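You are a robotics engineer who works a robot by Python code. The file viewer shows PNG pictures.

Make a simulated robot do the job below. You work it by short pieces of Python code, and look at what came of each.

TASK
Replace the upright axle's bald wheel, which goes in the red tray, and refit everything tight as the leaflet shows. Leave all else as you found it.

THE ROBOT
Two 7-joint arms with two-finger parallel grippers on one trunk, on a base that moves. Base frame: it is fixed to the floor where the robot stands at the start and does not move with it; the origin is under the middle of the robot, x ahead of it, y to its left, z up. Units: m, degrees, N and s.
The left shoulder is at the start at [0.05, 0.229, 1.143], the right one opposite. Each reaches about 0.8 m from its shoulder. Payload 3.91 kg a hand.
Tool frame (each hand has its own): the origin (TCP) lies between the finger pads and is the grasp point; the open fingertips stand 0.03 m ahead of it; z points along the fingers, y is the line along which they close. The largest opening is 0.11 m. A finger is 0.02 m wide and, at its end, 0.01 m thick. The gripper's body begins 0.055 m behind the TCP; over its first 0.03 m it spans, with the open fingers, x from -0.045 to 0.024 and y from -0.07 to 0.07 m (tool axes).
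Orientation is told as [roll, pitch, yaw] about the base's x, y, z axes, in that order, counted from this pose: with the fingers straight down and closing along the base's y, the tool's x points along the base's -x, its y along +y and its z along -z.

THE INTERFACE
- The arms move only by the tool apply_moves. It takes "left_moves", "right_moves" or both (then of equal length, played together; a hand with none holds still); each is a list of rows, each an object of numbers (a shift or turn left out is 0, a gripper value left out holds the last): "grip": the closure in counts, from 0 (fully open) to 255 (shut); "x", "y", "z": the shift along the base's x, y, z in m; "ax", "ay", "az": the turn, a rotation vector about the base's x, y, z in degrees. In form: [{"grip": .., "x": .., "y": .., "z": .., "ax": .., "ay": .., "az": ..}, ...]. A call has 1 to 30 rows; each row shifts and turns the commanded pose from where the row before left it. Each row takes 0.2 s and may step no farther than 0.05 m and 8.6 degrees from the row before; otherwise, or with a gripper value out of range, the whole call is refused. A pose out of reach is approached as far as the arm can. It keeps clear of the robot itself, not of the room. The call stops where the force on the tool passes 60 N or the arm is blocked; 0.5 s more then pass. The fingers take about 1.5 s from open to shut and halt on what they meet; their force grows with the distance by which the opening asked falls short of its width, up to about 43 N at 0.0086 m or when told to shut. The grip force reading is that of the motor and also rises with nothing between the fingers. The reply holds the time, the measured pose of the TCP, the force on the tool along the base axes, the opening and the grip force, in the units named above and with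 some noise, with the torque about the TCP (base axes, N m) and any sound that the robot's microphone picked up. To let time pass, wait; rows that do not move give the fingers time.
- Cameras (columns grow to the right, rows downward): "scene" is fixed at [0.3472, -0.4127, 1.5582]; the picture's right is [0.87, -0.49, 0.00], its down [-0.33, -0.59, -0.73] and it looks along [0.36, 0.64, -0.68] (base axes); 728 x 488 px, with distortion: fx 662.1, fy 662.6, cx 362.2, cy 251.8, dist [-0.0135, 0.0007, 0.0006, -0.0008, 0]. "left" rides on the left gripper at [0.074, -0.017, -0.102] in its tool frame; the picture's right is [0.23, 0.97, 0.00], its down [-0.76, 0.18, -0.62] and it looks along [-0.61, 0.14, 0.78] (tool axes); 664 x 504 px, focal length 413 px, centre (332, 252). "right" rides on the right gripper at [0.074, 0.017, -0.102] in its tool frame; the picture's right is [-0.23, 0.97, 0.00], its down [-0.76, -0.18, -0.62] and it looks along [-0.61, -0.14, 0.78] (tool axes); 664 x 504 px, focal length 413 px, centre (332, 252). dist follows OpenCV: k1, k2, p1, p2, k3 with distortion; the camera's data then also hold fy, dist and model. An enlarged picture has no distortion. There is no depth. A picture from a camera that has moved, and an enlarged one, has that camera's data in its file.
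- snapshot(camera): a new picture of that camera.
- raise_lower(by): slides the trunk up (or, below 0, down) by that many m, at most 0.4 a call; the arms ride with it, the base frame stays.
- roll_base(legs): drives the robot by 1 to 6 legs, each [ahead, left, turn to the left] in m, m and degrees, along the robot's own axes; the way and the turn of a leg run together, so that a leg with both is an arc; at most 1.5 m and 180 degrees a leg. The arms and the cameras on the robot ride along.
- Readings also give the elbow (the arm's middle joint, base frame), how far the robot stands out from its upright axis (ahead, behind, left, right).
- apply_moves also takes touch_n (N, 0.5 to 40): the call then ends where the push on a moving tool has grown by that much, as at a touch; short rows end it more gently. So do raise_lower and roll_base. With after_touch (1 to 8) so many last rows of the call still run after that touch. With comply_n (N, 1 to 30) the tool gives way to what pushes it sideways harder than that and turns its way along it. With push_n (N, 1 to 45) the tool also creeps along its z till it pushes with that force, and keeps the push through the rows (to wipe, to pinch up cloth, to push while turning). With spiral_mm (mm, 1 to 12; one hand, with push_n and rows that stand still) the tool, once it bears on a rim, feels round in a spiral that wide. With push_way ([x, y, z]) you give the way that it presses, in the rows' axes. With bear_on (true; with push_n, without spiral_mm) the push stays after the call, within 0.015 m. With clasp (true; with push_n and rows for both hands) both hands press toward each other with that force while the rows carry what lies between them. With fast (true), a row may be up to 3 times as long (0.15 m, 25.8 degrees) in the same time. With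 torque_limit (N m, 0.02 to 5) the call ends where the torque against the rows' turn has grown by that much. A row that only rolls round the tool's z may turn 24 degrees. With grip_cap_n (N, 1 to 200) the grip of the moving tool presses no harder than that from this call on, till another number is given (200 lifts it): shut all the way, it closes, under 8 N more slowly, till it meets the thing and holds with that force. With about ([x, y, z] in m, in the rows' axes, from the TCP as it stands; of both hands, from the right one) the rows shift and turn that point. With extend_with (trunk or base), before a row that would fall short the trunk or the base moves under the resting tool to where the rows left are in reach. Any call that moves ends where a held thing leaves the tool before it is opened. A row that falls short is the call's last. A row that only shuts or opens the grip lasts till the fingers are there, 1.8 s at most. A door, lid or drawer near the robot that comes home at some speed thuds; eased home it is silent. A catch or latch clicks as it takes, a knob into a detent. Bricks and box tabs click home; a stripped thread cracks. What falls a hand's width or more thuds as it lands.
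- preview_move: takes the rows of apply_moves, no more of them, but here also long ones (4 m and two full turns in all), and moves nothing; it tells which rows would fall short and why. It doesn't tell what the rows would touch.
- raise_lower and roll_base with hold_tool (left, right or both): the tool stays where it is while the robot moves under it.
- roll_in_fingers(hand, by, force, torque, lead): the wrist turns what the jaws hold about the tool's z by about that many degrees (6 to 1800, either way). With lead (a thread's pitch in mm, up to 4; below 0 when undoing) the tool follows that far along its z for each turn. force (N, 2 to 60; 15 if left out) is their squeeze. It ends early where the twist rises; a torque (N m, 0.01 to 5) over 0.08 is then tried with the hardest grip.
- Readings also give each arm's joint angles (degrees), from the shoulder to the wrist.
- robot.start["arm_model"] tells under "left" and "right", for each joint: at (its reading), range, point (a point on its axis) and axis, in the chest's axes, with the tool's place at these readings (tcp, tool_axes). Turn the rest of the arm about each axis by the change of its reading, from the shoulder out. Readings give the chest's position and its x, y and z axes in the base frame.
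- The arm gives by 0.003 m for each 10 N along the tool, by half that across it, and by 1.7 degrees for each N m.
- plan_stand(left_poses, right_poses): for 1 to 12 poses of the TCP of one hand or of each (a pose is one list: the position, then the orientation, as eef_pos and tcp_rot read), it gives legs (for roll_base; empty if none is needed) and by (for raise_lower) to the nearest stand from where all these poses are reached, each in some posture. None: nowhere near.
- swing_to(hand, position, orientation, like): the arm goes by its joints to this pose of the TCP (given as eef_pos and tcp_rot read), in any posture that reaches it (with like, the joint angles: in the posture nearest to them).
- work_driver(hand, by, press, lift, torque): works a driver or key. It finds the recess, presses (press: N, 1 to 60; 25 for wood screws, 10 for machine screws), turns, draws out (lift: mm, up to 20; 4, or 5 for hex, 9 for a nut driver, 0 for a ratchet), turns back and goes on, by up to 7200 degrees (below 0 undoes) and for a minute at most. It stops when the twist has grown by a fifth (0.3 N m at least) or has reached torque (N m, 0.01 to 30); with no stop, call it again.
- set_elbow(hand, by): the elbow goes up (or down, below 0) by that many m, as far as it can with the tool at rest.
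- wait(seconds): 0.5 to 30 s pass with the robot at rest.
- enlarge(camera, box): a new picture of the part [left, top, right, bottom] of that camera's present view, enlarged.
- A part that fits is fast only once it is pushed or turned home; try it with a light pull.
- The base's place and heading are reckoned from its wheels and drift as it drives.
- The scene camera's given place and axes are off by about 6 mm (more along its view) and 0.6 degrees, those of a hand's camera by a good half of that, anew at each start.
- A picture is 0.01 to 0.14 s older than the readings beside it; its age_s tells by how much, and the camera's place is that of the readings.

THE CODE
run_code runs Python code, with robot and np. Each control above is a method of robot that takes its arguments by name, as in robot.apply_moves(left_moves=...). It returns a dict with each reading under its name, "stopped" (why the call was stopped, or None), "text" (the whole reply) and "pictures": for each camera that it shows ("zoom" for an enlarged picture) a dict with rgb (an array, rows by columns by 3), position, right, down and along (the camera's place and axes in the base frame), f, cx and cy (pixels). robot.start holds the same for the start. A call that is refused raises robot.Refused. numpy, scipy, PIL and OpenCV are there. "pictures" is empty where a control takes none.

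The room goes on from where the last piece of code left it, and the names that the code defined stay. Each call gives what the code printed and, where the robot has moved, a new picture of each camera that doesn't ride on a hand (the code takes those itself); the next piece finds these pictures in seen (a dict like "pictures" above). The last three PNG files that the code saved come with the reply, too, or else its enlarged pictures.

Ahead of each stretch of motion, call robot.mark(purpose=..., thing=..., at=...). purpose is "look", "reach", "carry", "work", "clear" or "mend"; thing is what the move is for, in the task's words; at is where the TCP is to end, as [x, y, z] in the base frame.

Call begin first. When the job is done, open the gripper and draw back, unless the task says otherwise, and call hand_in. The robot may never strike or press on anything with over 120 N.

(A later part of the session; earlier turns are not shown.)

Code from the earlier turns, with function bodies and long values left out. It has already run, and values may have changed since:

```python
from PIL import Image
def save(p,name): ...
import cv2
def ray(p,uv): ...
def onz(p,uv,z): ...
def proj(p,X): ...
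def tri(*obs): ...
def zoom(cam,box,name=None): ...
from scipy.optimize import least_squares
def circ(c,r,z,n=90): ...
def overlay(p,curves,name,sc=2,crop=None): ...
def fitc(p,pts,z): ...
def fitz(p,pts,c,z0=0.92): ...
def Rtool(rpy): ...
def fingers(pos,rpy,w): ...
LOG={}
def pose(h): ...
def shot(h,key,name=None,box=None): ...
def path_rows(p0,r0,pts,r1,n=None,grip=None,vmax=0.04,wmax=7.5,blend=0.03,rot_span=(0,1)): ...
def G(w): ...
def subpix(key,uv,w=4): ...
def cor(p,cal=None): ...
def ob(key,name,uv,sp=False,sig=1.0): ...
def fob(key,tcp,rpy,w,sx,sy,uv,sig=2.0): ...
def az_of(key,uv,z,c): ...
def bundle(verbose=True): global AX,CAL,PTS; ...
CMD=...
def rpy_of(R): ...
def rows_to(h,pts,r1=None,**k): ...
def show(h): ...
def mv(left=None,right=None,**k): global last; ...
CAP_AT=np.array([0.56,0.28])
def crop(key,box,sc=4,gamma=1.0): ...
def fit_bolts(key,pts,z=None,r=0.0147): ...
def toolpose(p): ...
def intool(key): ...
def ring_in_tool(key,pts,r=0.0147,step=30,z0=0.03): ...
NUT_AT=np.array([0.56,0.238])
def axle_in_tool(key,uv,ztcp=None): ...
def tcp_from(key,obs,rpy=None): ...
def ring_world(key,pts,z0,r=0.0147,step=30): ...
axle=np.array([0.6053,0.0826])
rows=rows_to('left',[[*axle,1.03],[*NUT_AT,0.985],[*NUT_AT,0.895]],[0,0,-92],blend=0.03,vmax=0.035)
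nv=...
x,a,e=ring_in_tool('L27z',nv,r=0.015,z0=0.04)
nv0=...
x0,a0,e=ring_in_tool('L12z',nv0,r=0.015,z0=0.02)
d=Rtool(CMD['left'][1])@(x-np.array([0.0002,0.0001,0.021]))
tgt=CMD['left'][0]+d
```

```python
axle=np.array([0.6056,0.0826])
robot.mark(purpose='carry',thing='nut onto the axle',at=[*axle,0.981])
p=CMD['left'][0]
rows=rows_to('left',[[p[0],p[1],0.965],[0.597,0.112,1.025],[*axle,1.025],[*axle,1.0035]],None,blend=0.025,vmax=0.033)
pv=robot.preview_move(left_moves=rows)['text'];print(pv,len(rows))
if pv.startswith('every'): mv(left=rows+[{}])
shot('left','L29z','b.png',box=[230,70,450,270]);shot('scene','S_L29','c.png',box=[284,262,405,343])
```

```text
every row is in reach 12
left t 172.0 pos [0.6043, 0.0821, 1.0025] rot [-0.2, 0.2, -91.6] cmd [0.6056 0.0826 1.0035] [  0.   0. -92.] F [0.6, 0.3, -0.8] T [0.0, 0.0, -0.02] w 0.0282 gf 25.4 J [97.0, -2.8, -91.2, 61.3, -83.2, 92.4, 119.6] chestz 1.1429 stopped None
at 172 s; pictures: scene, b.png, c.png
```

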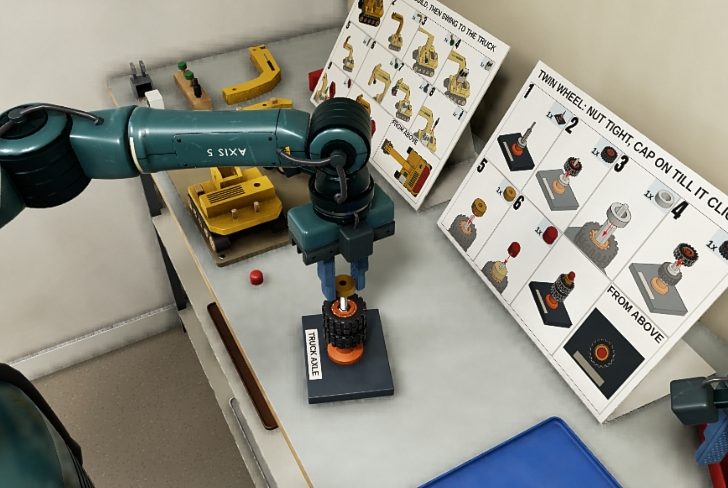

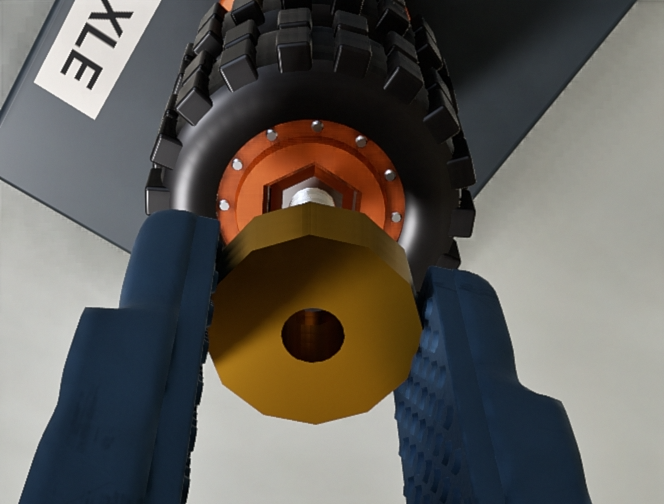

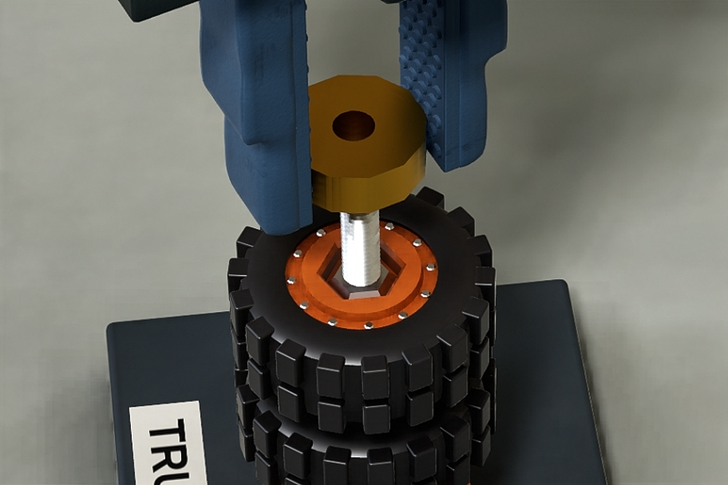

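```python
wb=ring_world('S_L29',[(321,233),(297,254),(292,281),(305,307),(332,322),(368,326),(403,317),(426,295),(432,268),(417,243),(389,226)],0.9392);print(wb)
hb=[(225,205),(238,165),(272,135),(318,127),(361,141),(390,175),(396,217)]
print(ring_in_tool('L29z',hb,z0=0.06))
def boltobs(hb,wb,k0,z=0.9392):
    return [(np.array([wb[0][0]+.0147*np.cos(np.radians(wb[1]+30*(k0-i))),wb[0][1]+.0147*np.sin(np.radians(wb[1]+30*(k0-i))),z]),uv) for i,uv in enumerate(hb)]
t,r,e=tcp_from('L29z',boltobs(hb,wb,5)+[(PTS['LE1'],(33,82)),(PTS['LE2'],(95,120))]);print(t,r,e)
def worldcam(key,t,r):
    C=dict(intool(key));R=Rtool(r)
    C['position']=t+R@C['position']
    for k in ('right','down','along'):C[k]=R@C[k]
    return C
X,res=tri((worldcam('L29z',t,r),(313,336)),(cor(LOG['S_L29']),(353.5,125.5)));print(X,res,X[:2]-AX[:2])
print(onz(cor(LOG['S_L29']),(359,185),0.966))
```

```text
(array([0.6047, 0.0827]), np.float64(7.1), np.float64(0.01467), np.float64(0.9))
(array([-0.0018,  0.0009,  0.0653]), np.float64(21.0), np.float64(0.7))
[0.6055 0.0907 1.0087] [   1.75   -3.9  -100.8 ] 39.9
[0.606  0.0851 0.9811] [np.float64(0.0006564808869261227), np.float64(0.0006564808869259714)] [0.0012 0.002 ]
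[0.6049 0.0828 0.966 ]
at 172 s; pictures: none, as the robot has not moved
```

```python
t,r,e=tcp_from('L29z',boltobs(hb,wb,6)+[(PTS['LE1'],(33,82)),(PTS['LE2'],(95,120))]);print(t,r,e)
X,res=tri((worldcam('L29z',t,r),(313,336)),(cor(LOG['S_L29']),(353.5,125.5)));print(X,res,X[:2]-np.array([0.6049,0.0829]))
```

```text
[0.6043 0.0838 1.0039] [ -0.33   0.43 -91.86] 1.4
[0.6046 0.0841 0.9823] [np.float64(0.00012592155000811035), np.float64(0.0001259215500081417)] [-0.0003  0.0012]
at 172 s; pictures: none, as the robot has not moved
```

```python
robot.mark(purpose='carry',thing='nut onto the axle',at=[0.6059,0.0817,0.981])
mv(left=[{'x':0.0003,'y':-0.0009,'z':-0.001}]+[{'z':-0.002}]*3+[{'z':-0.003}]*4+[{'z':-0.002}]*4,touch_n=5)
CMD['left'][0][:2]=[0.6059,0.0817]
shot('left','L30z','b.png',box=[230,70,450,270]);shot('scene','S_L30','c.png',box=[284,262,405,343])
```

```text
left t 175.1 pos [0.6056, 0.0821, 0.9789] rot [-0.2, 0.2, -91.6] cmd [0.6056 0.0821 0.9789] [  0.   0. -92.] F [0.2, -0.2, 0.0] T [0.05, 0.01, -0.01] w 0.0282 gf 25.1 J [95.0, -2.8, -92.4, 61.8, -84.4, 90.4, 120.0] chestz 1.1428 stopped stopped in row 12 (left hand): the force on the tool changed by as much as was asked; the commanded pose now lies on the row's line, as far along as the tool got
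    ["stopped in row 12 (left hand): the force on the tool changed by as much as was asked; the commanded pose now lies on the row's line, as far along as the tool got"]
at 175 s; pictures: scene, b.png, c.png
```

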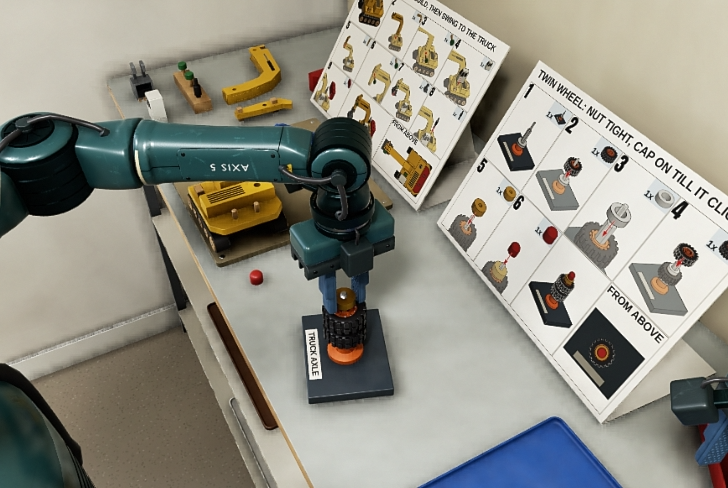

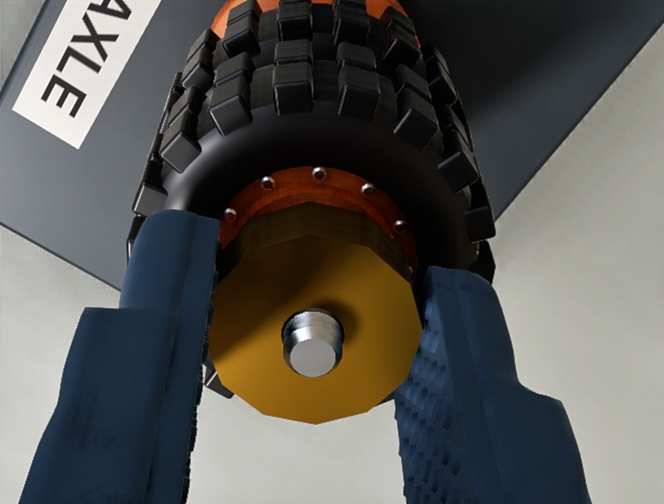

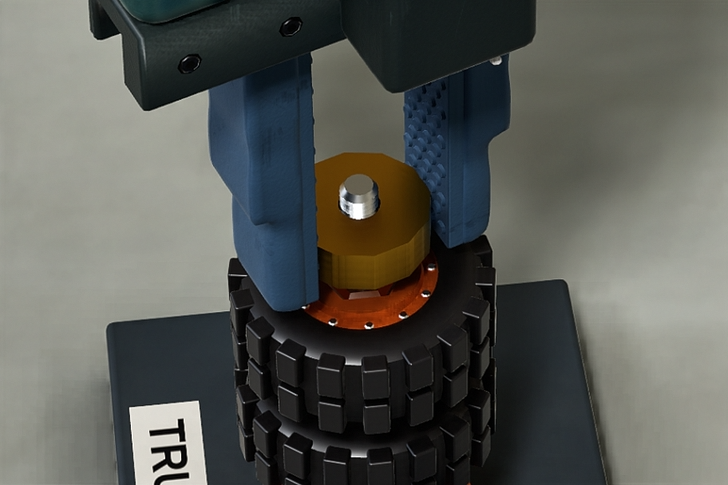

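```python
robot.mark(purpose='work',thing='nut on the axle',at=[0.6057,0.082,0.974])
last=robot.roll_in_fingers(hand='left',by=1800,force=20,torque=0.2,lead=1.25)
show('left')
shot('left','L31z','b.png',box=[230,70,450,270]);shot('scene','S_L31','c.png',box=[284,262,405,343])
```

```text
left t 233.7 pos [0.6061, 0.0815, 0.9747] rot [-0.2, -0.9, 157.5] cmd [0.6059 0.0817 0.9789] [  0.   0. -92.] F [0.7, -0.1, -0.1] T [0.01, -0.01, 0.02] w 0.0447 gf 0.0 J [93.3, -3.1, -91.1, 61.2, -86.6, 91.4, 8.8] chestz 1.1429 stopped the twist at the wrist rose to the torque asked for
    ['left_mean force: [-0.01, 0.39, 0.36]', 'right_mean force: [0.02, 0.06, -0.26]', 'fingers rolled: 1429.0', 'strokes: 10', 'stopped: the twist at the wrist rose to the torque asked for']
at 234 s; pictures: scene, b.png, c.png
```

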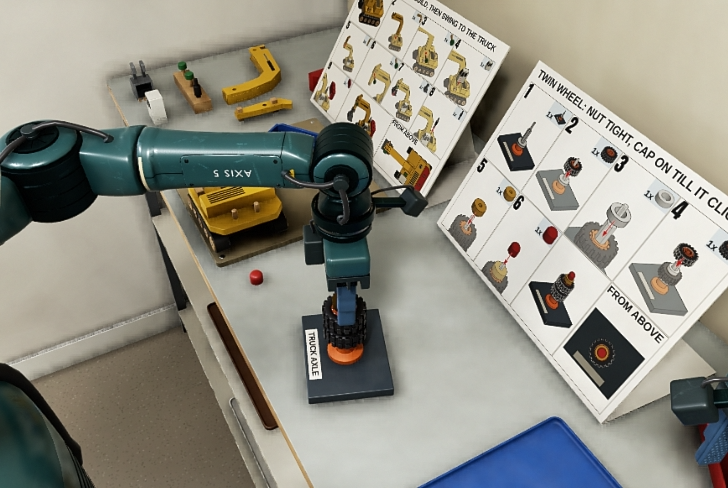

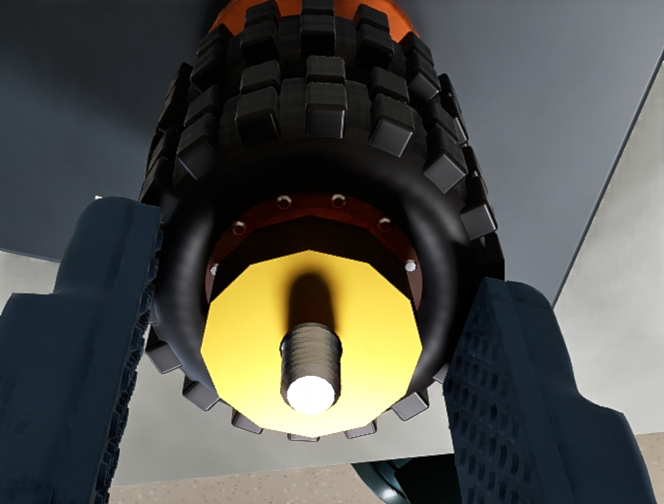

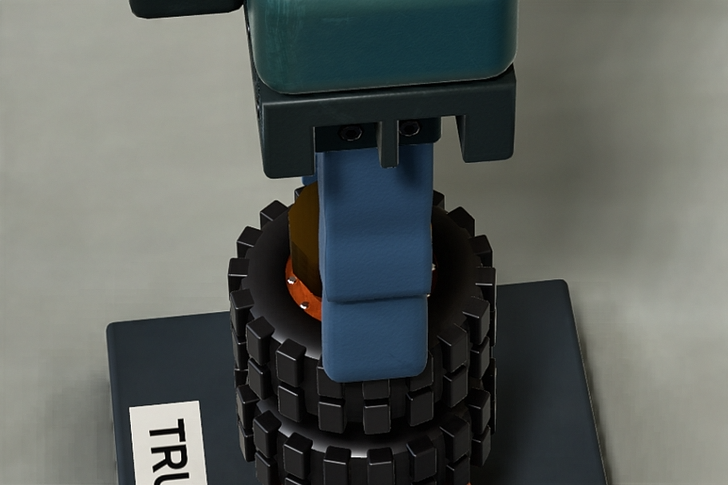

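```python
CMD['left']=[np.array([0.606,0.0817,0.9747]),np.array([-0.1,-0.6,157.5])]
nv=[(201,352),(214,303),(253,263),(310,250),(367,262),(407,300),(421,350),(409,395),(370,426),(316,437),(262,428),(220,398)]
print(ring_in_tool('L31z',nv,r=0.015,z0=0.02),ring_in_tool('L31z',[(215,270),(239,228),(284,202),(339,200),(385,224),(410,266)]))
robot.mark(purpose='work',thing='nut on the axle',at=[0.606,0.0817,0.9747])
mv(left=[{'grip':255},{},{}],grip_cap_n=200)
mv(left=[{'az':-2}]*5+[{},{}],torque_limit=0.42)
shot('left','L32z','b.png',box=[230,70,450,270]);shot('scene','S_L32','c.png',box=[284,262,405,343])
```

```text
(array([-0.0005,  0.0004,  0.019 ]), np.float64(15.4), np.float64(3.3)) (array([-0.0005,  0.0007,  0.0353]), np.float64(0.5), np.float64(0.5))
left t 234.8 pos [0.6061, 0.0814, 0.9747] rot [-0.2, -0.9, 157.5] cmd [0.606  0.0817 0.9747] [ -0.1  -0.6 157.5] F [-0.7, -0.4, 0.2] T [-0.02, -0.01, -0.03] w 0.028 gf 43.0 J [93.3, -3.1, -91.1, 61.2, -86.6, 91.4, 8.9] chestz 1.1429 stopped None
    ['left_mean force: [0.02, -0.03, 0.04]', 'right_mean force: [-0.01, 0.05, 0.08]']
left t 237.1 pos [0.6061, 0.0814, 0.9746] rot [-0.2, -0.9, 148.0] cmd [0.606  0.0817 0.9747] [ -0.1  -0.6 147.5] F [-0.3, 0.0, 0.6] T [0.0, 0.02, 0.28] w 0.0279 gf 42.7 J [93.3, -3.1, -91.0, 61.3, -86.8, 91.4, -0.5] chestz 1.1429 stopped None
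    ['left_mean force: [-0.03, 0.1, -0.04]', 'right_mean force: [-0.16, 0.15, -0.15]']
at 237 s; pictures: scene, b.png, c.png
```

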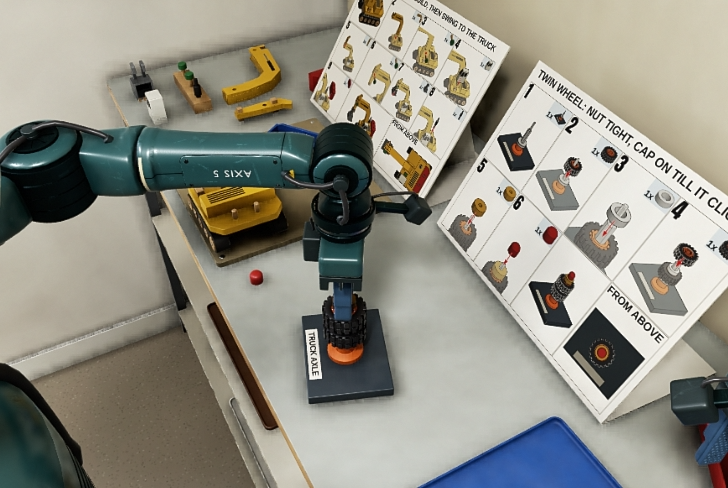

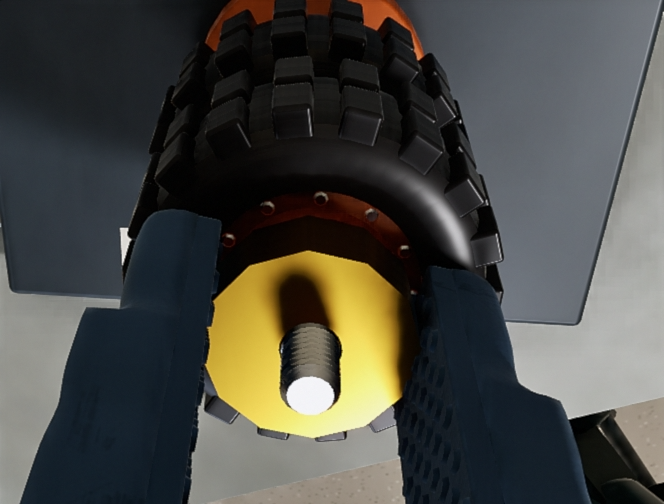

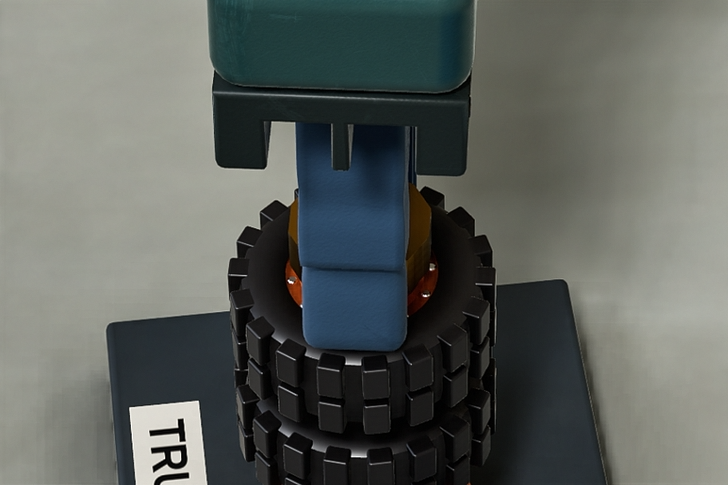

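```python
mv(left=[{'az':-2.5}]*6+[{},{}],torque_limit=0.2)
shot('left','L33z','b.png',box=[230,70,450,270]);shot('scene','S_L33','c.png',box=[285,275,415,410])
```

```text
left t 238.2 pos [0.6062, 0.0813, 0.9746] rot [-0.1, -0.9, 143.9] cmd [0.606  0.0817 0.9747] [ -0.1  -0.6 143.9] F [-1.2, -0.2, 0.0] T [-0.06, 0.0, -0.17] w 0.028 gf 43.1 J [93.2, -3.0, -91.0, 61.4, -86.9, 91.4, -4.5] chestz 1.1429 stopped stopped in row 4 (left hand): the torque grew by the amount asked; the commanded pose is now the measured one
    ['stopped in row 4 (left hand): the torque grew by the amount asked; the commanded pose is now the measured one']
at 238 s; pictures: scene, b.png, c.png
```

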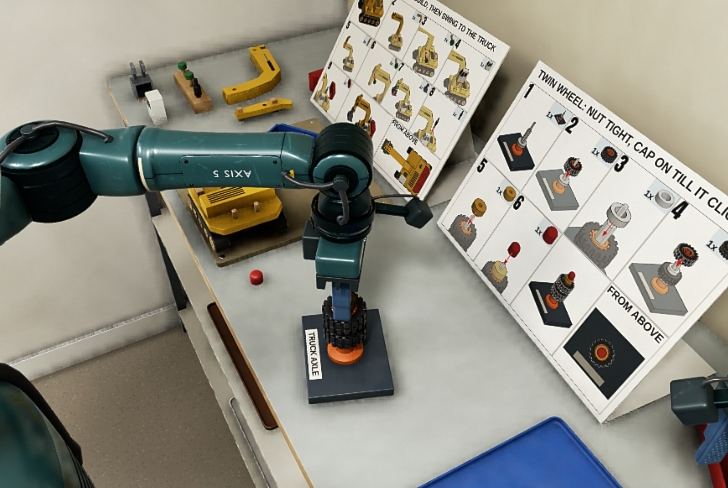

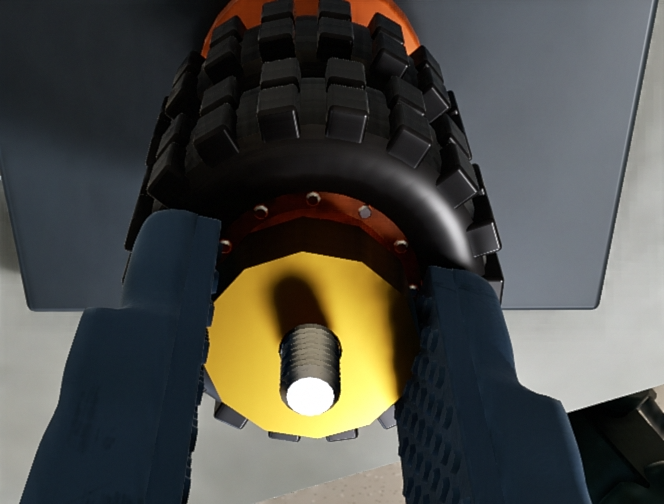

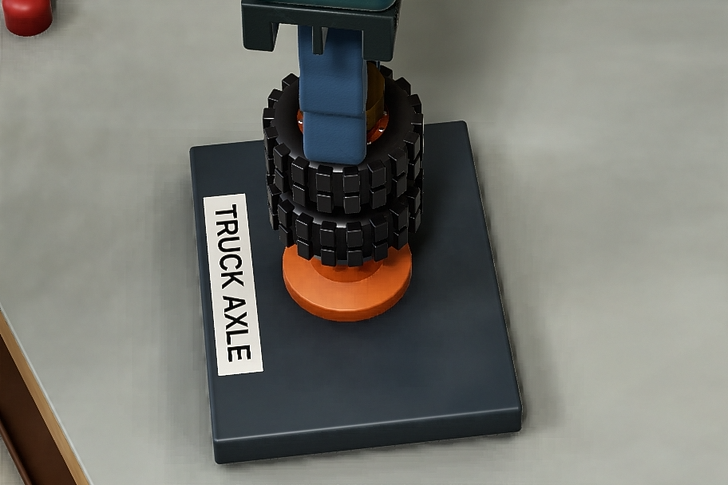

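```python
shot('left','L33zz','a.png',box=[272,140,396,250])
nv=[(211,308),(248,267),(303,251),(361,260),(403,296)]
print(ring_in_tool('L33z',nv,r=0.015,z0=0.02),ring_in_tool('L33z',[(227,246),(262,212),(313,199),(365,212),(401,246)]))
print(ring_in_tool('L32z',[(213,304),(251,264),(308,250),(365,261),(406,299)],r=0.015,z0=0.02),ring_in_tool('L32z',[(229,240),(268,208),(321,199),(372,215),(404,252)]))
```

```text
(array([-0.0023,  0.0006,  0.0224]), np.float64(13.0), np.float64(1.1)) (array([-0.0018,  0.0011,  0.0378]), np.float64(16.7), np.float64(0.7))
(array([-0.0019,  0.0005,  0.0219]), np.float64(15.2), np.float64(1.2)) (array([-0.0011,  0.0008,  0.0365]), np.float64(21.2), np.float64(0.4))
at 238 s; pictures: a.png
```

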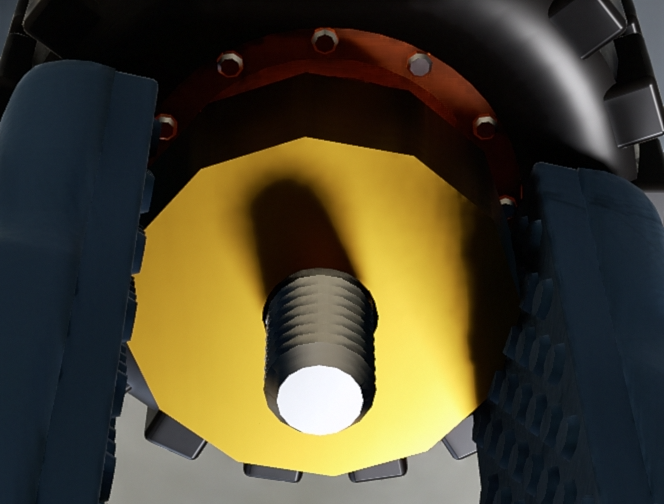

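```python
mv(left=[{'az':-1.3}]*3+[{},{}])
shot('left','L34z','b.png',box=[230,70,450,270]);shot('left','L34zz','a.png',box=[272,140,396,250])
```

```text
left t 239.2 pos [0.6063, 0.0812, 0.9746] rot [-0.2, -0.7, 141.8] cmd [0.606  0.0817 0.9747] [ -0.1  -0.6 140. ] F [0.3, -0.1, -0.1] T [-0.05, -0.03, 0.65] w 0.0282 gf 43.3 J [93.2, -3.1, -90.9, 61.3, -86.9, 91.4, -6.7] chestz 1.1429 stopped None
    ['left_mean force: [-0.53, -0.38, 0.25]', 'right_mean force: [0.55, 0.32, -0.01]']
at 239 s; pictures: scene, b.png, a.png
```

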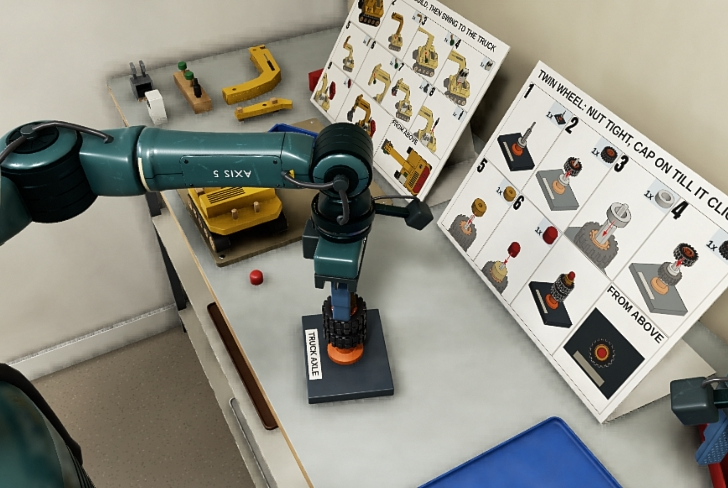

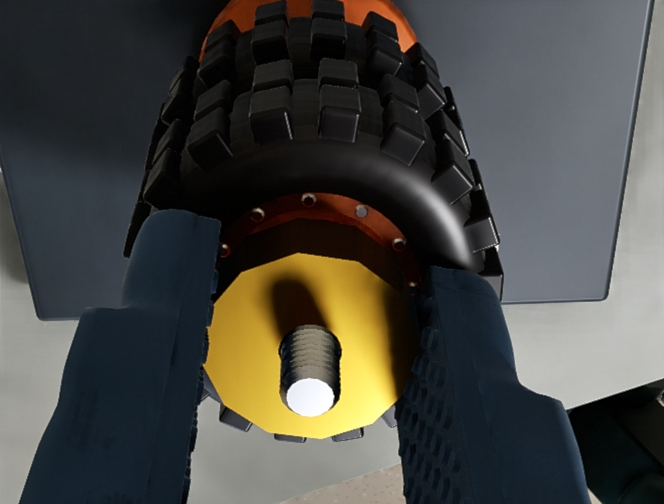

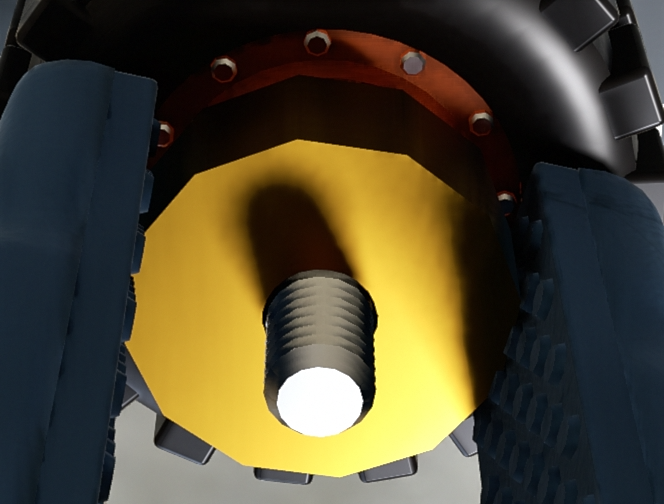

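```python
robot.mark(purpose='clear',thing='nut',at=[0.606,0.0817,1.02])
mv(left=[{'grip':G(0.046)}])
robot.mark(purpose='reach',thing='cap on the table',at=[*CAP_AT,0.8712])
p=CMD['left'][0]
rows=rows_to('left',[[p[0],p[1],1.03],[*CAP_AT,0.985],[*CAP_AT,0.897]],[0,0,86.7],blend=0.03,vmax=0.035,rot_span=(0.2,0.9))
pv=robot.preview_move(left_moves=rows)['text'];print(pv,len(rows))
if pv.startswith('every'): mv(left=rows+[{}])
shot('left','L35z','b.png',box=[230,70,450,270]);shot('scene','S_L35',box=[284,262,405,343]);shot('scene','S_C','c.png',box=[205,230,326,311])
Image.fromarray(np.hstack([crop(k,[270,150,450,340],4,0.6) for k in ('S_stud','S_L35')])).save('a.png')
```

```text
left t 240.0 pos [0.6063, 0.0811, 0.9746] rot [-0.1, -0.8, 140.2] cmd [0.606  0.0817 0.9747] [ -0.1  -0.6 140. ] F [-0.3, -0.5, 0.2] T [-0.03, -0.01, -0.05] w 0.0463 gf 0.1 J [93.2, -3.1, -90.9, 61.4, -86.9, 91.4, -8.2] chestz 1.1429 stopped None
    ['left_mean force: [0.12, -0.19, 0.06]', 'right_mean force: [-0.02, -0.22, -0.6]']
every row is in reach 14
left t 243.2 pos [0.5597, 0.2797, 0.8962] rot [0.0, -0.4, 87.2] cmd [0.56  0.28  0.897] [ 0.   0.  86.7] F [0.5, 0.7, -0.9] T [-0.01, -0.01, -0.01] w 0.0463 gf 0.1 J [85.2, 20.6, -92.5, 64.7, -92.6, 84.3, -81.3] chestz 1.1429 stopped None
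at 243 s; pictures: scene, b.png, c.png, a.png
```

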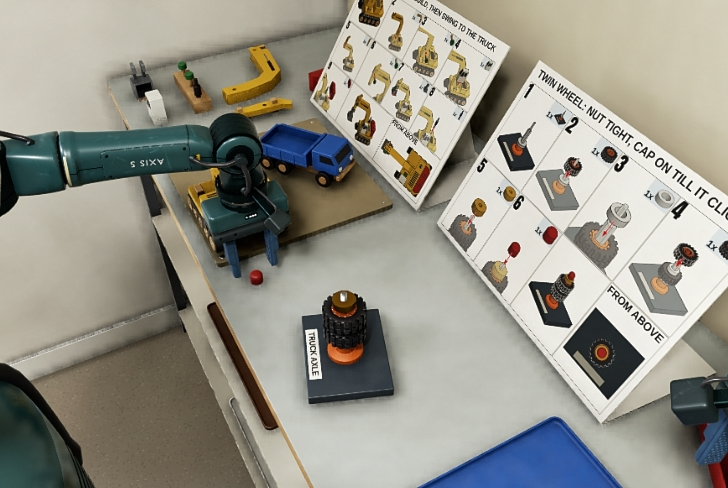

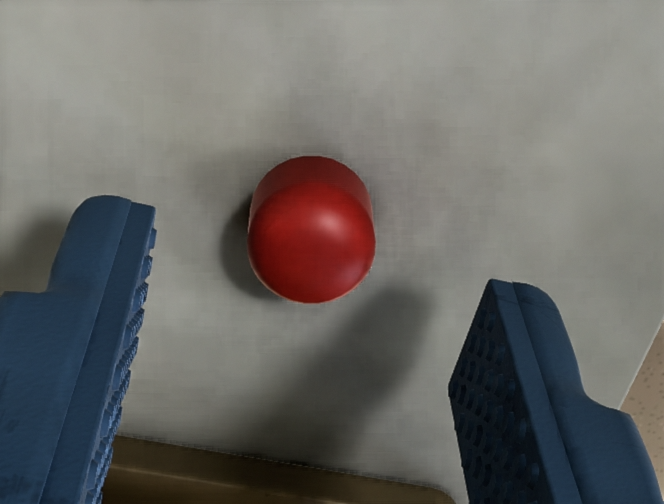

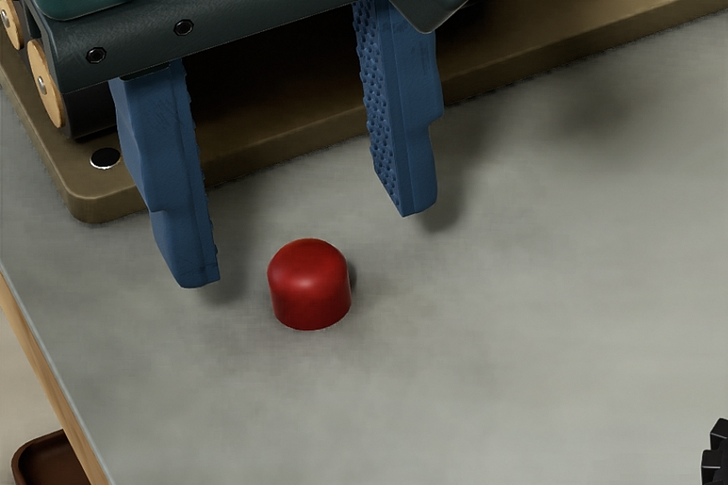

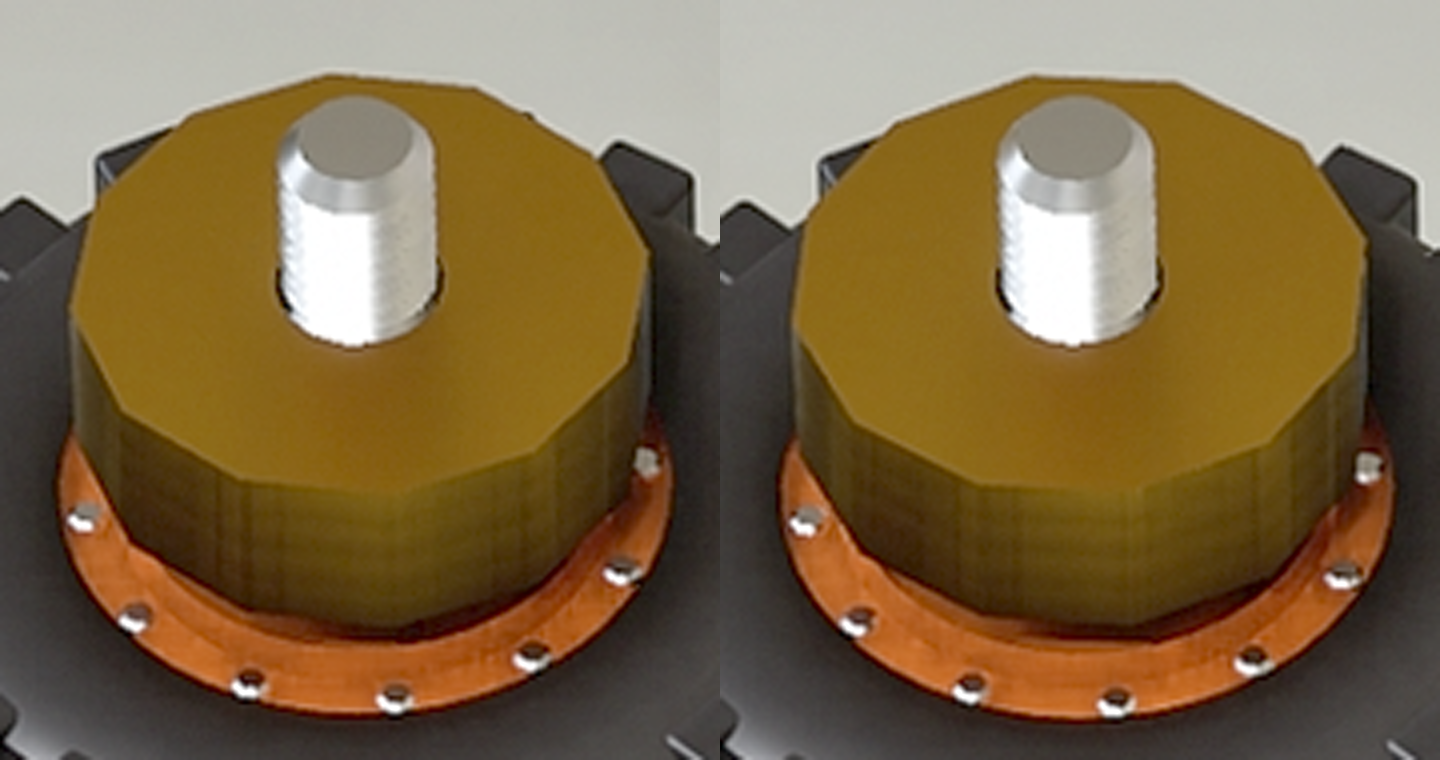

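```python
def cap_edge(key,u0,u1,v0,v1):
    im=LOG[key]['rgb'].astype(float);m=(im[...,0]>2.2*im[...,1])&(im[...,0]>35)
    return [(u,v0+np.argmax(m[v0:v1,u])-0.5) for u in range(u0,u1,6)]
def fit_r(C,pts,z,r):
    P=np.array([onz(C,uv,z)[:2] for uv in pts]);s_=least_squares(lambda q:np.linalg.norm(P-q,axis=1)-r,[0,0]);return s_.x,np.abs(s_.fun).max()
c_ref=fit_r(intool('L7z'),cap_edge('L7z',262,372,200,300),0.0315,0.0098);print(c_ref)
c_now=fit_r(intool('L35z'),cap_edge('L35z',262,365,130,230),0.0315+0.026,0.0098);print(c_now)
d=Rtool(CMD['left'][1])@np.r_[c_now[0]-c_ref[0],0];print(d)
tgt=CMD['left'][0]+d;tgt[2]=0.8722
if np.linalg.norm(d[:2])<0.004:
    robot.mark(purpose='reach',thing='cap on the table',at=list(tgt))
    mv(left=rows_to('left',tgt,[0,0.3,86.7],n=4)+[{}])
    mv(left=[{'grip':255},{},{}],grip_cap_n=30)
    shot('left','L36z','b.png',box=[230,70,450,270])
```

```text
(array([ 0.0015, -0.    ]), np.float64(0.0058225811958164935))
(array([0.0012, 0.0002]), np.float64(0.0011414557217410623))
[-0.0002  0.0004  0.    ]
left t 244.3 pos [0.5593, 0.281, 0.8715] rot [0.0, -0.4, 87.4] cmd [0.5598 0.2804 0.8722] [ 0.   0.3 86.7] F [-0.1, 1.1, 0.5] T [0.01, 0.02, -0.01] w 0.0463 gf 0.0 J [83.0, 20.1, -93.3, 63.4, -93.7, 82.0, -81.7] chestz 1.1429 stopped None
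left t 245.8 pos [0.5593, 0.2809, 0.8716] rot [-0.1, -0.3, 87.3] cmd [0.5598 0.2804 0.8722] [ 0.   0.3 86.7] F [0.1, -0.1, 0.7] T [0.01, 0.02, 0.03] w 0.0189 gf 28.5 J [83.0, 20.1, -93.3, 63.5, -93.7, 82.0, -81.7] chestz 1.1429 stopped None
    ['left_mean force: [0.07, -0.08, -0.08]', 'right_mean force: [-0.07, 0.14, -0.03]']
at 246 s; pictures: scene, b.png
```

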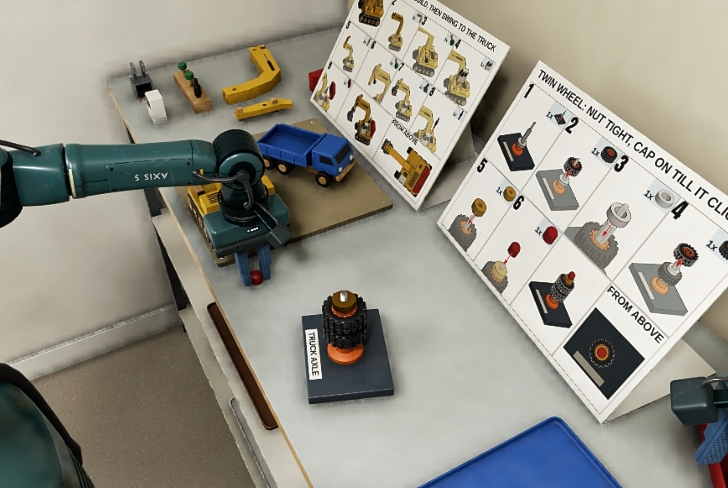

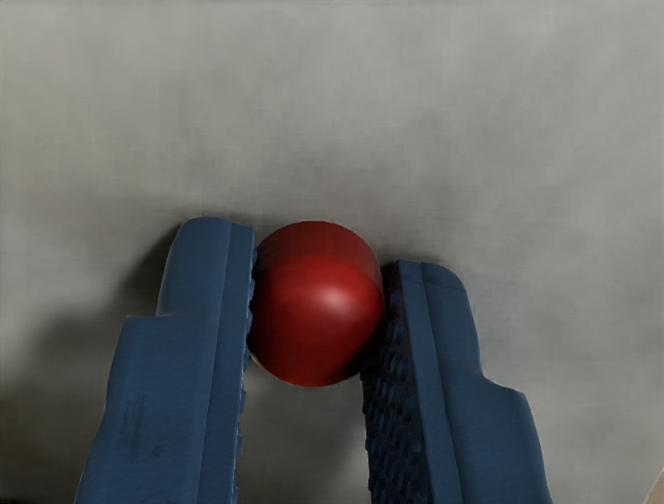

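```python
axle=np.array([0.6058,0.0842])
robot.mark(purpose='carry',thing='cap onto the axle',at=[*axle,0.990])
p=CMD['left'][0]
rows=rows_to('left',[[p[0],p[1],0.96],[0.598,0.117,1.025],[*axle,1.025],[*axle,1.0035]],None,blend=0.025,vmax=0.033)
pv=robot.preview_move(left_moves=rows)['text'];print(pv,len(rows))
if pv.startswith('every'): mv(left=rows+[{}])
shot('left','L37z','b.png',box=[230,70,450,270]);shot('scene','S_L37','c.png',box=[290,245,400,335])
Image.fromarray(np.hstack([crop(k,[280,150,440,390],4,0.7) for k in ('S_L3','S_L37')])).save('a.png')
```

```text
every row is in reach 13
left t 248.9 pos [0.6063, 0.0857, 1.0045] rot [-0.2, 0.2, 87.3] cmd [0.6058 0.0842 1.0035] [ 0.   0.3 86.7] F [0.4, -0.7, -0.1] T [0.01, -0.01, -0.04] w 0.0189 gf 28.1 J [94.9, -2.2, -87.5, 61.5, -86.7, 94.1, -61.6] chestz 1.1429 stopped None
at 249 s; pictures: scene, b.png, c.png, a.png
```

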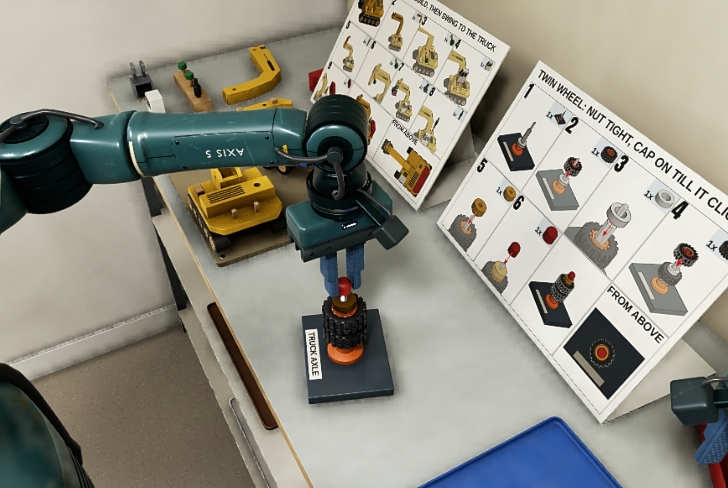

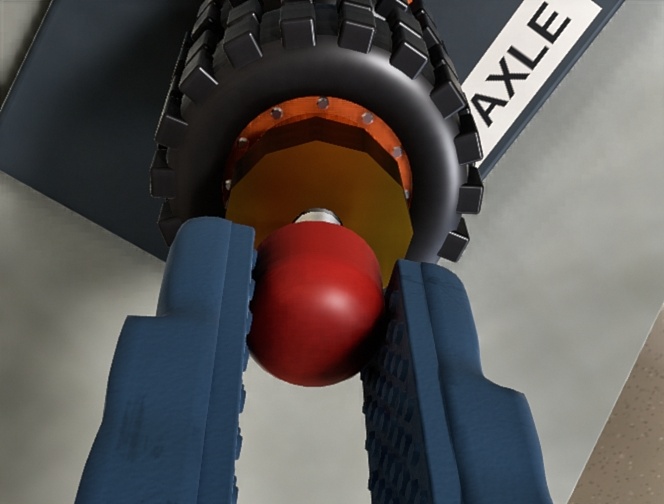

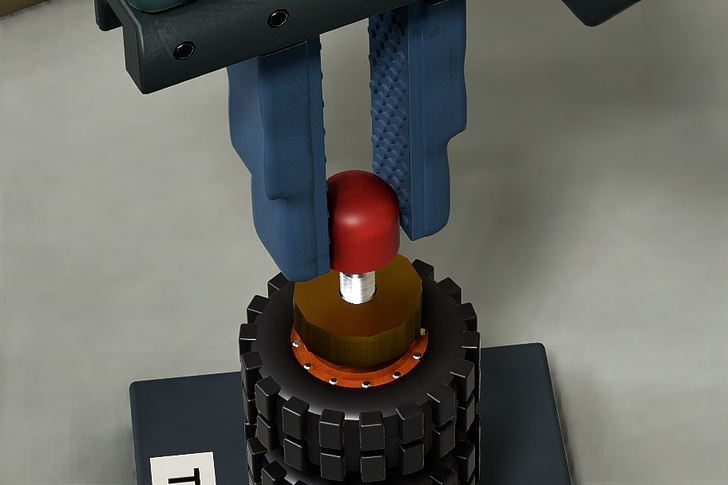

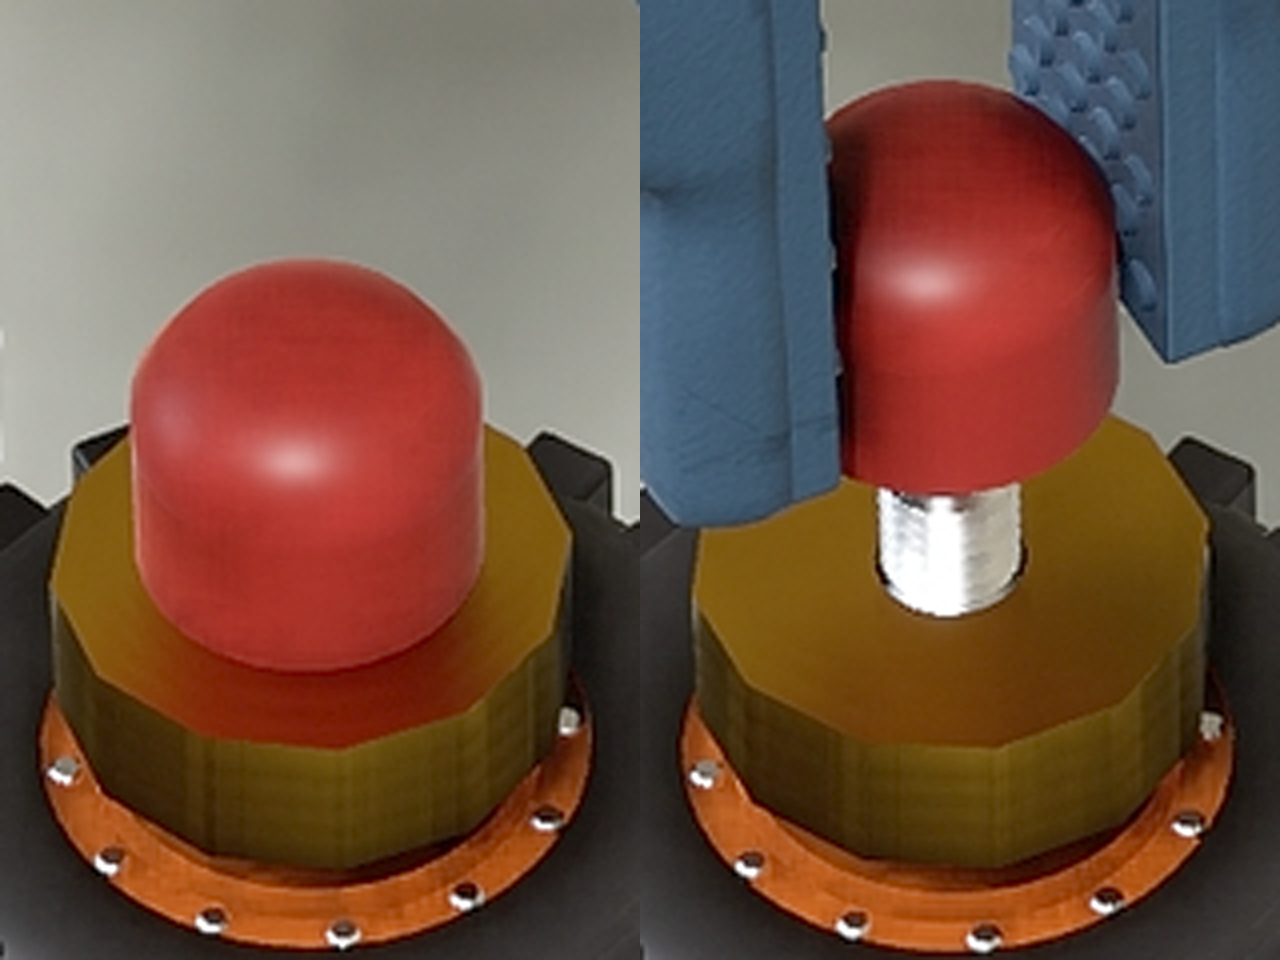

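```python
wb0=(AX[:2],7.5)
t5,r5,e=tcp_from('L5z',boltobs([(233,192),(268,161),(318,150),(366,164),(398,199),(409,244)],wb0,11,0.9394)+[(PTS['LE1'],(616,26))]);print(t5,r5,e)
wb=ring_world('S_L35',[(292,281),(305,306),(333,322),(369,326),(403,316),(426,294),(432,267)],0.9392);print(wb)
t7,r7,e=tcp_from('L37z',boltobs([(244,144),(277,114),(323,104),(367,119),(397,153),(407,194)],wb,11)+[(PTS['LE1'],(602,9))]);print(t7,r7,e)
def silh(key):
    im=cv2.GaussianBlur(LOG[key]['rgb'],(3,3),0).astype(float);m=(im[...,0]>3*im[...,1])&(im[...,0]>25)
    col=m[:,308:324].mean(1)>0.5;i=np.where(col)[0];i=i[i>205];return i.min(),i.max()
print(silh('L7z'),silh('L36z'))
for dz in (0.0005,0.0014,0.002):
    a=onz(intool('L7z'),(316,231),0.0315);b=onz(intool('L36z'),(316,221),0.0315+dz)
    c5=a-np.array([0.0098*0.974,-0.0098*0.225,0]);c7=c5+b-a
    print(dz,b-a,(t7+Rtool(r7)@c7)-(t5+Rtool(r5)@c5))
for dz in (0.013,0.014,0.015):
    print(dz,onz(cor(LOG['S_L37']),(280+(479-174)/4,150+492/4),0.9565+dz)-onz(cor(LOG['S_L3']),(280+(483-172)/4,150+672/4),0.9565))
```

```text
[0.6052 0.0839 0.9885] [-0.36 -0.23 86.45] 1.9
(array([0.6049, 0.0827]), np.float64(7.1), np.float64(0.01464), np.float64(0.6))
[0.6058 0.085  1.0044] [-0.32  0.2  87.1 ] 2.4
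(np.int64(232), np.int64(396)) (np.int64(222), np.int64(385))
0.0005 [ 0.0012 -0.0003  0.0005] [ 0.0008 -0.0003  0.0155]
0.0014 [ 0.0008 -0.0002  0.0014] [0.0007 0.0001 0.0146]
0.002 [ 0.0005 -0.0001  0.002 ] [0.0007 0.0004 0.014 ]
0.013 [0.0008 0.0016 0.013 ]
0.014 [0.0004 0.0007 0.014 ]
0.015 [-0.0001 -0.0001  0.015 ]
at 249 s; pictures: none, as the robot has not moved
```

```python
robot.mark(purpose='work',thing='cap on the axle',at=[0.6054,0.084,0.989])
mv(left=[{'x':-0.0004,'y':-0.0002,'z':-0.002}]+[{'z':-0.002}]*5+[{'z':-0.0015}]*5,touch_n=18)
CMD['left'][0][:2]=[0.6054,0.0840]
shot('left','L38z','b.png',box=[230,70,450,270]);shot('scene','S_L38',box=[290,245,400,335])
Image.fromarray(np.hstack([crop(k,[280,190,440,390],4,0.7) for k in ('S_L3','S_L38')])).save('a.png')
```

```text
left t 251.6 pos [0.6052, 0.0832, 0.99] rot [-0.3, -0.1, 87.3] cmd [0.6054 0.084  0.984 ] [ 0.   0.3 86.7] F [0.7, 0.8, 13.7] T [0.04, 0.09, -0.05] w 0.0189 gf 28.4 J [93.6, -2.2, -88.3, 62.0, -87.6, 92.9, -61.2] chestz 1.1427 stopped None
    ['heard: snap']
at 252 s; pictures: scene, b.png, a.png
```

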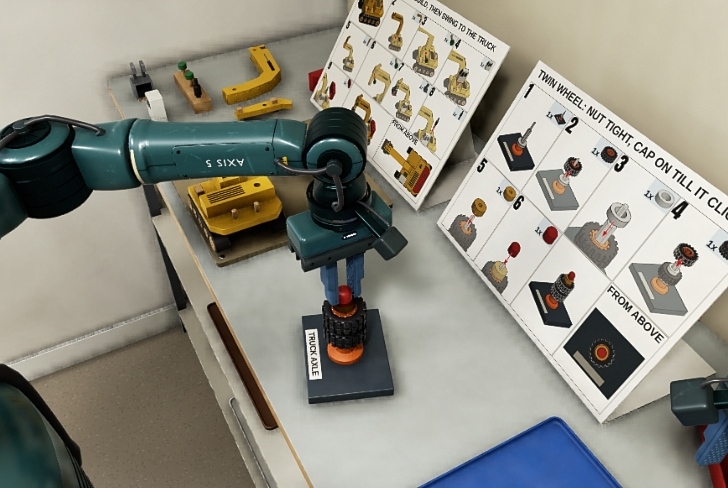

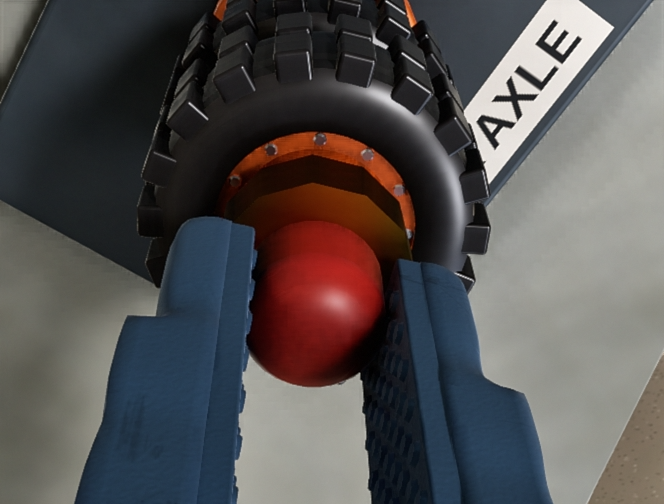

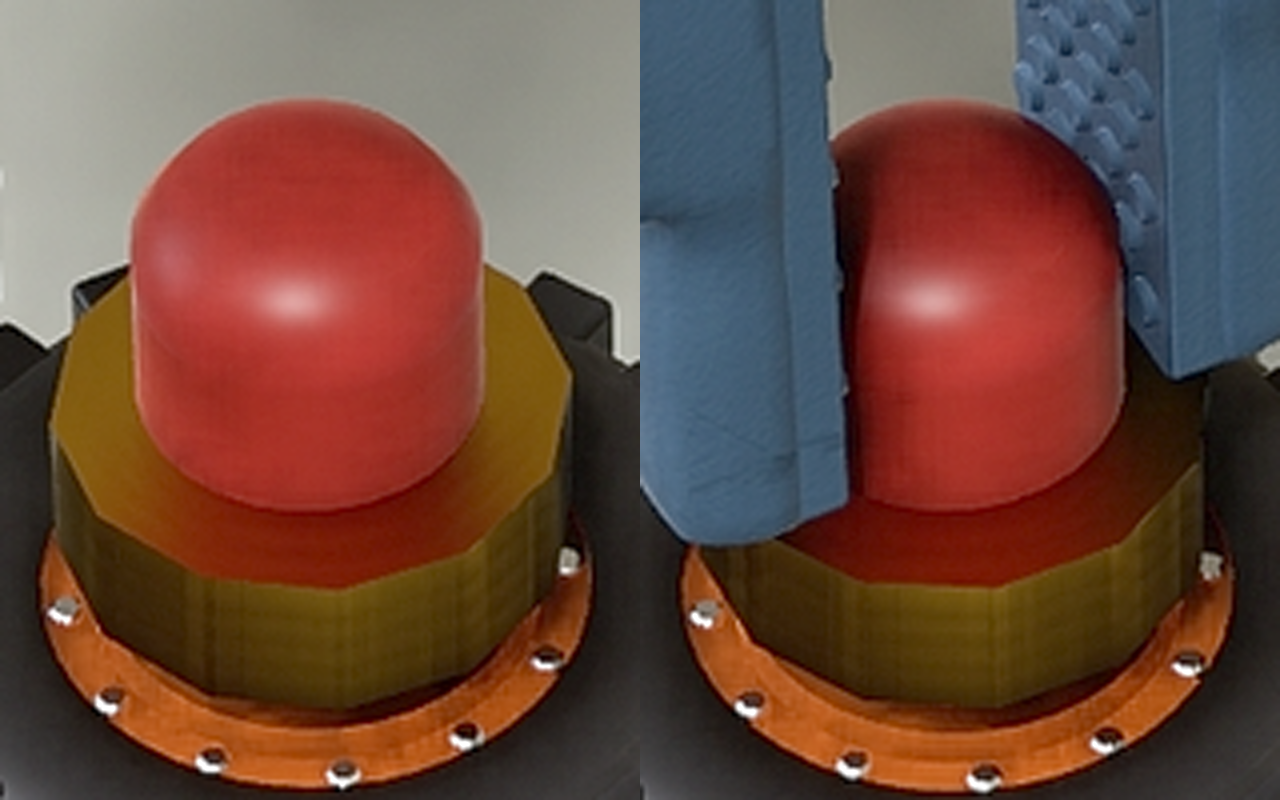

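```python
robot.mark(purpose='work',thing='cap on the axle (light pull check)',at=[0.6054,0.084,0.9905])
mv(left=[{'z':0.002},{'z':0.002},{'z':0.0014},{},{}])
fz=last['left_mean force'][2]
if fz>-1.2:
    k=(13.7-fz)/0.0054
    mv(left=[{'z':float(min((fz+2.0)/k,0.0015))},{},{}])
```

```text
left t 252.6 pos [0.6053, 0.0832, 0.99] rot [-0.2, -0.2, 87.3] cmd [0.6054 0.084  0.9894] [ 0.   0.3 86.7] F [0.5, 0.8, 3.9] T [0.02, 0.06, -0.01] w 0.0189 gf 28.8 J [93.7, -2.3, -88.3, 62.0, -87.5, 93.0, -61.3] chestz 1.1442 stopped None
    ['left_mean force: [0.25, -0.28, 3.79]', 'right_mean force: [0.11, -0.1, -0.08]']
left t 253.3 pos [0.6053, 0.0832, 0.9899] rot [-0.2, -0.1, 87.3] cmd [0.6054 0.084  0.9909] [ 0.   0.3 86.7] F [2.2, -1.2, 0.1] T [-0.03, -0.02, 0.0] w 0.0189 gf 28.7 J [93.7, -2.1, -88.3, 62.3, -87.5, 93.0, -61.1] chestz 1.1441 stopped None
    ['left_mean force: [2.91, -0.33, -0.05]', 'right_mean force: [0.23, -0.14, -0.1]']
at 253 s; pictures: scene
```

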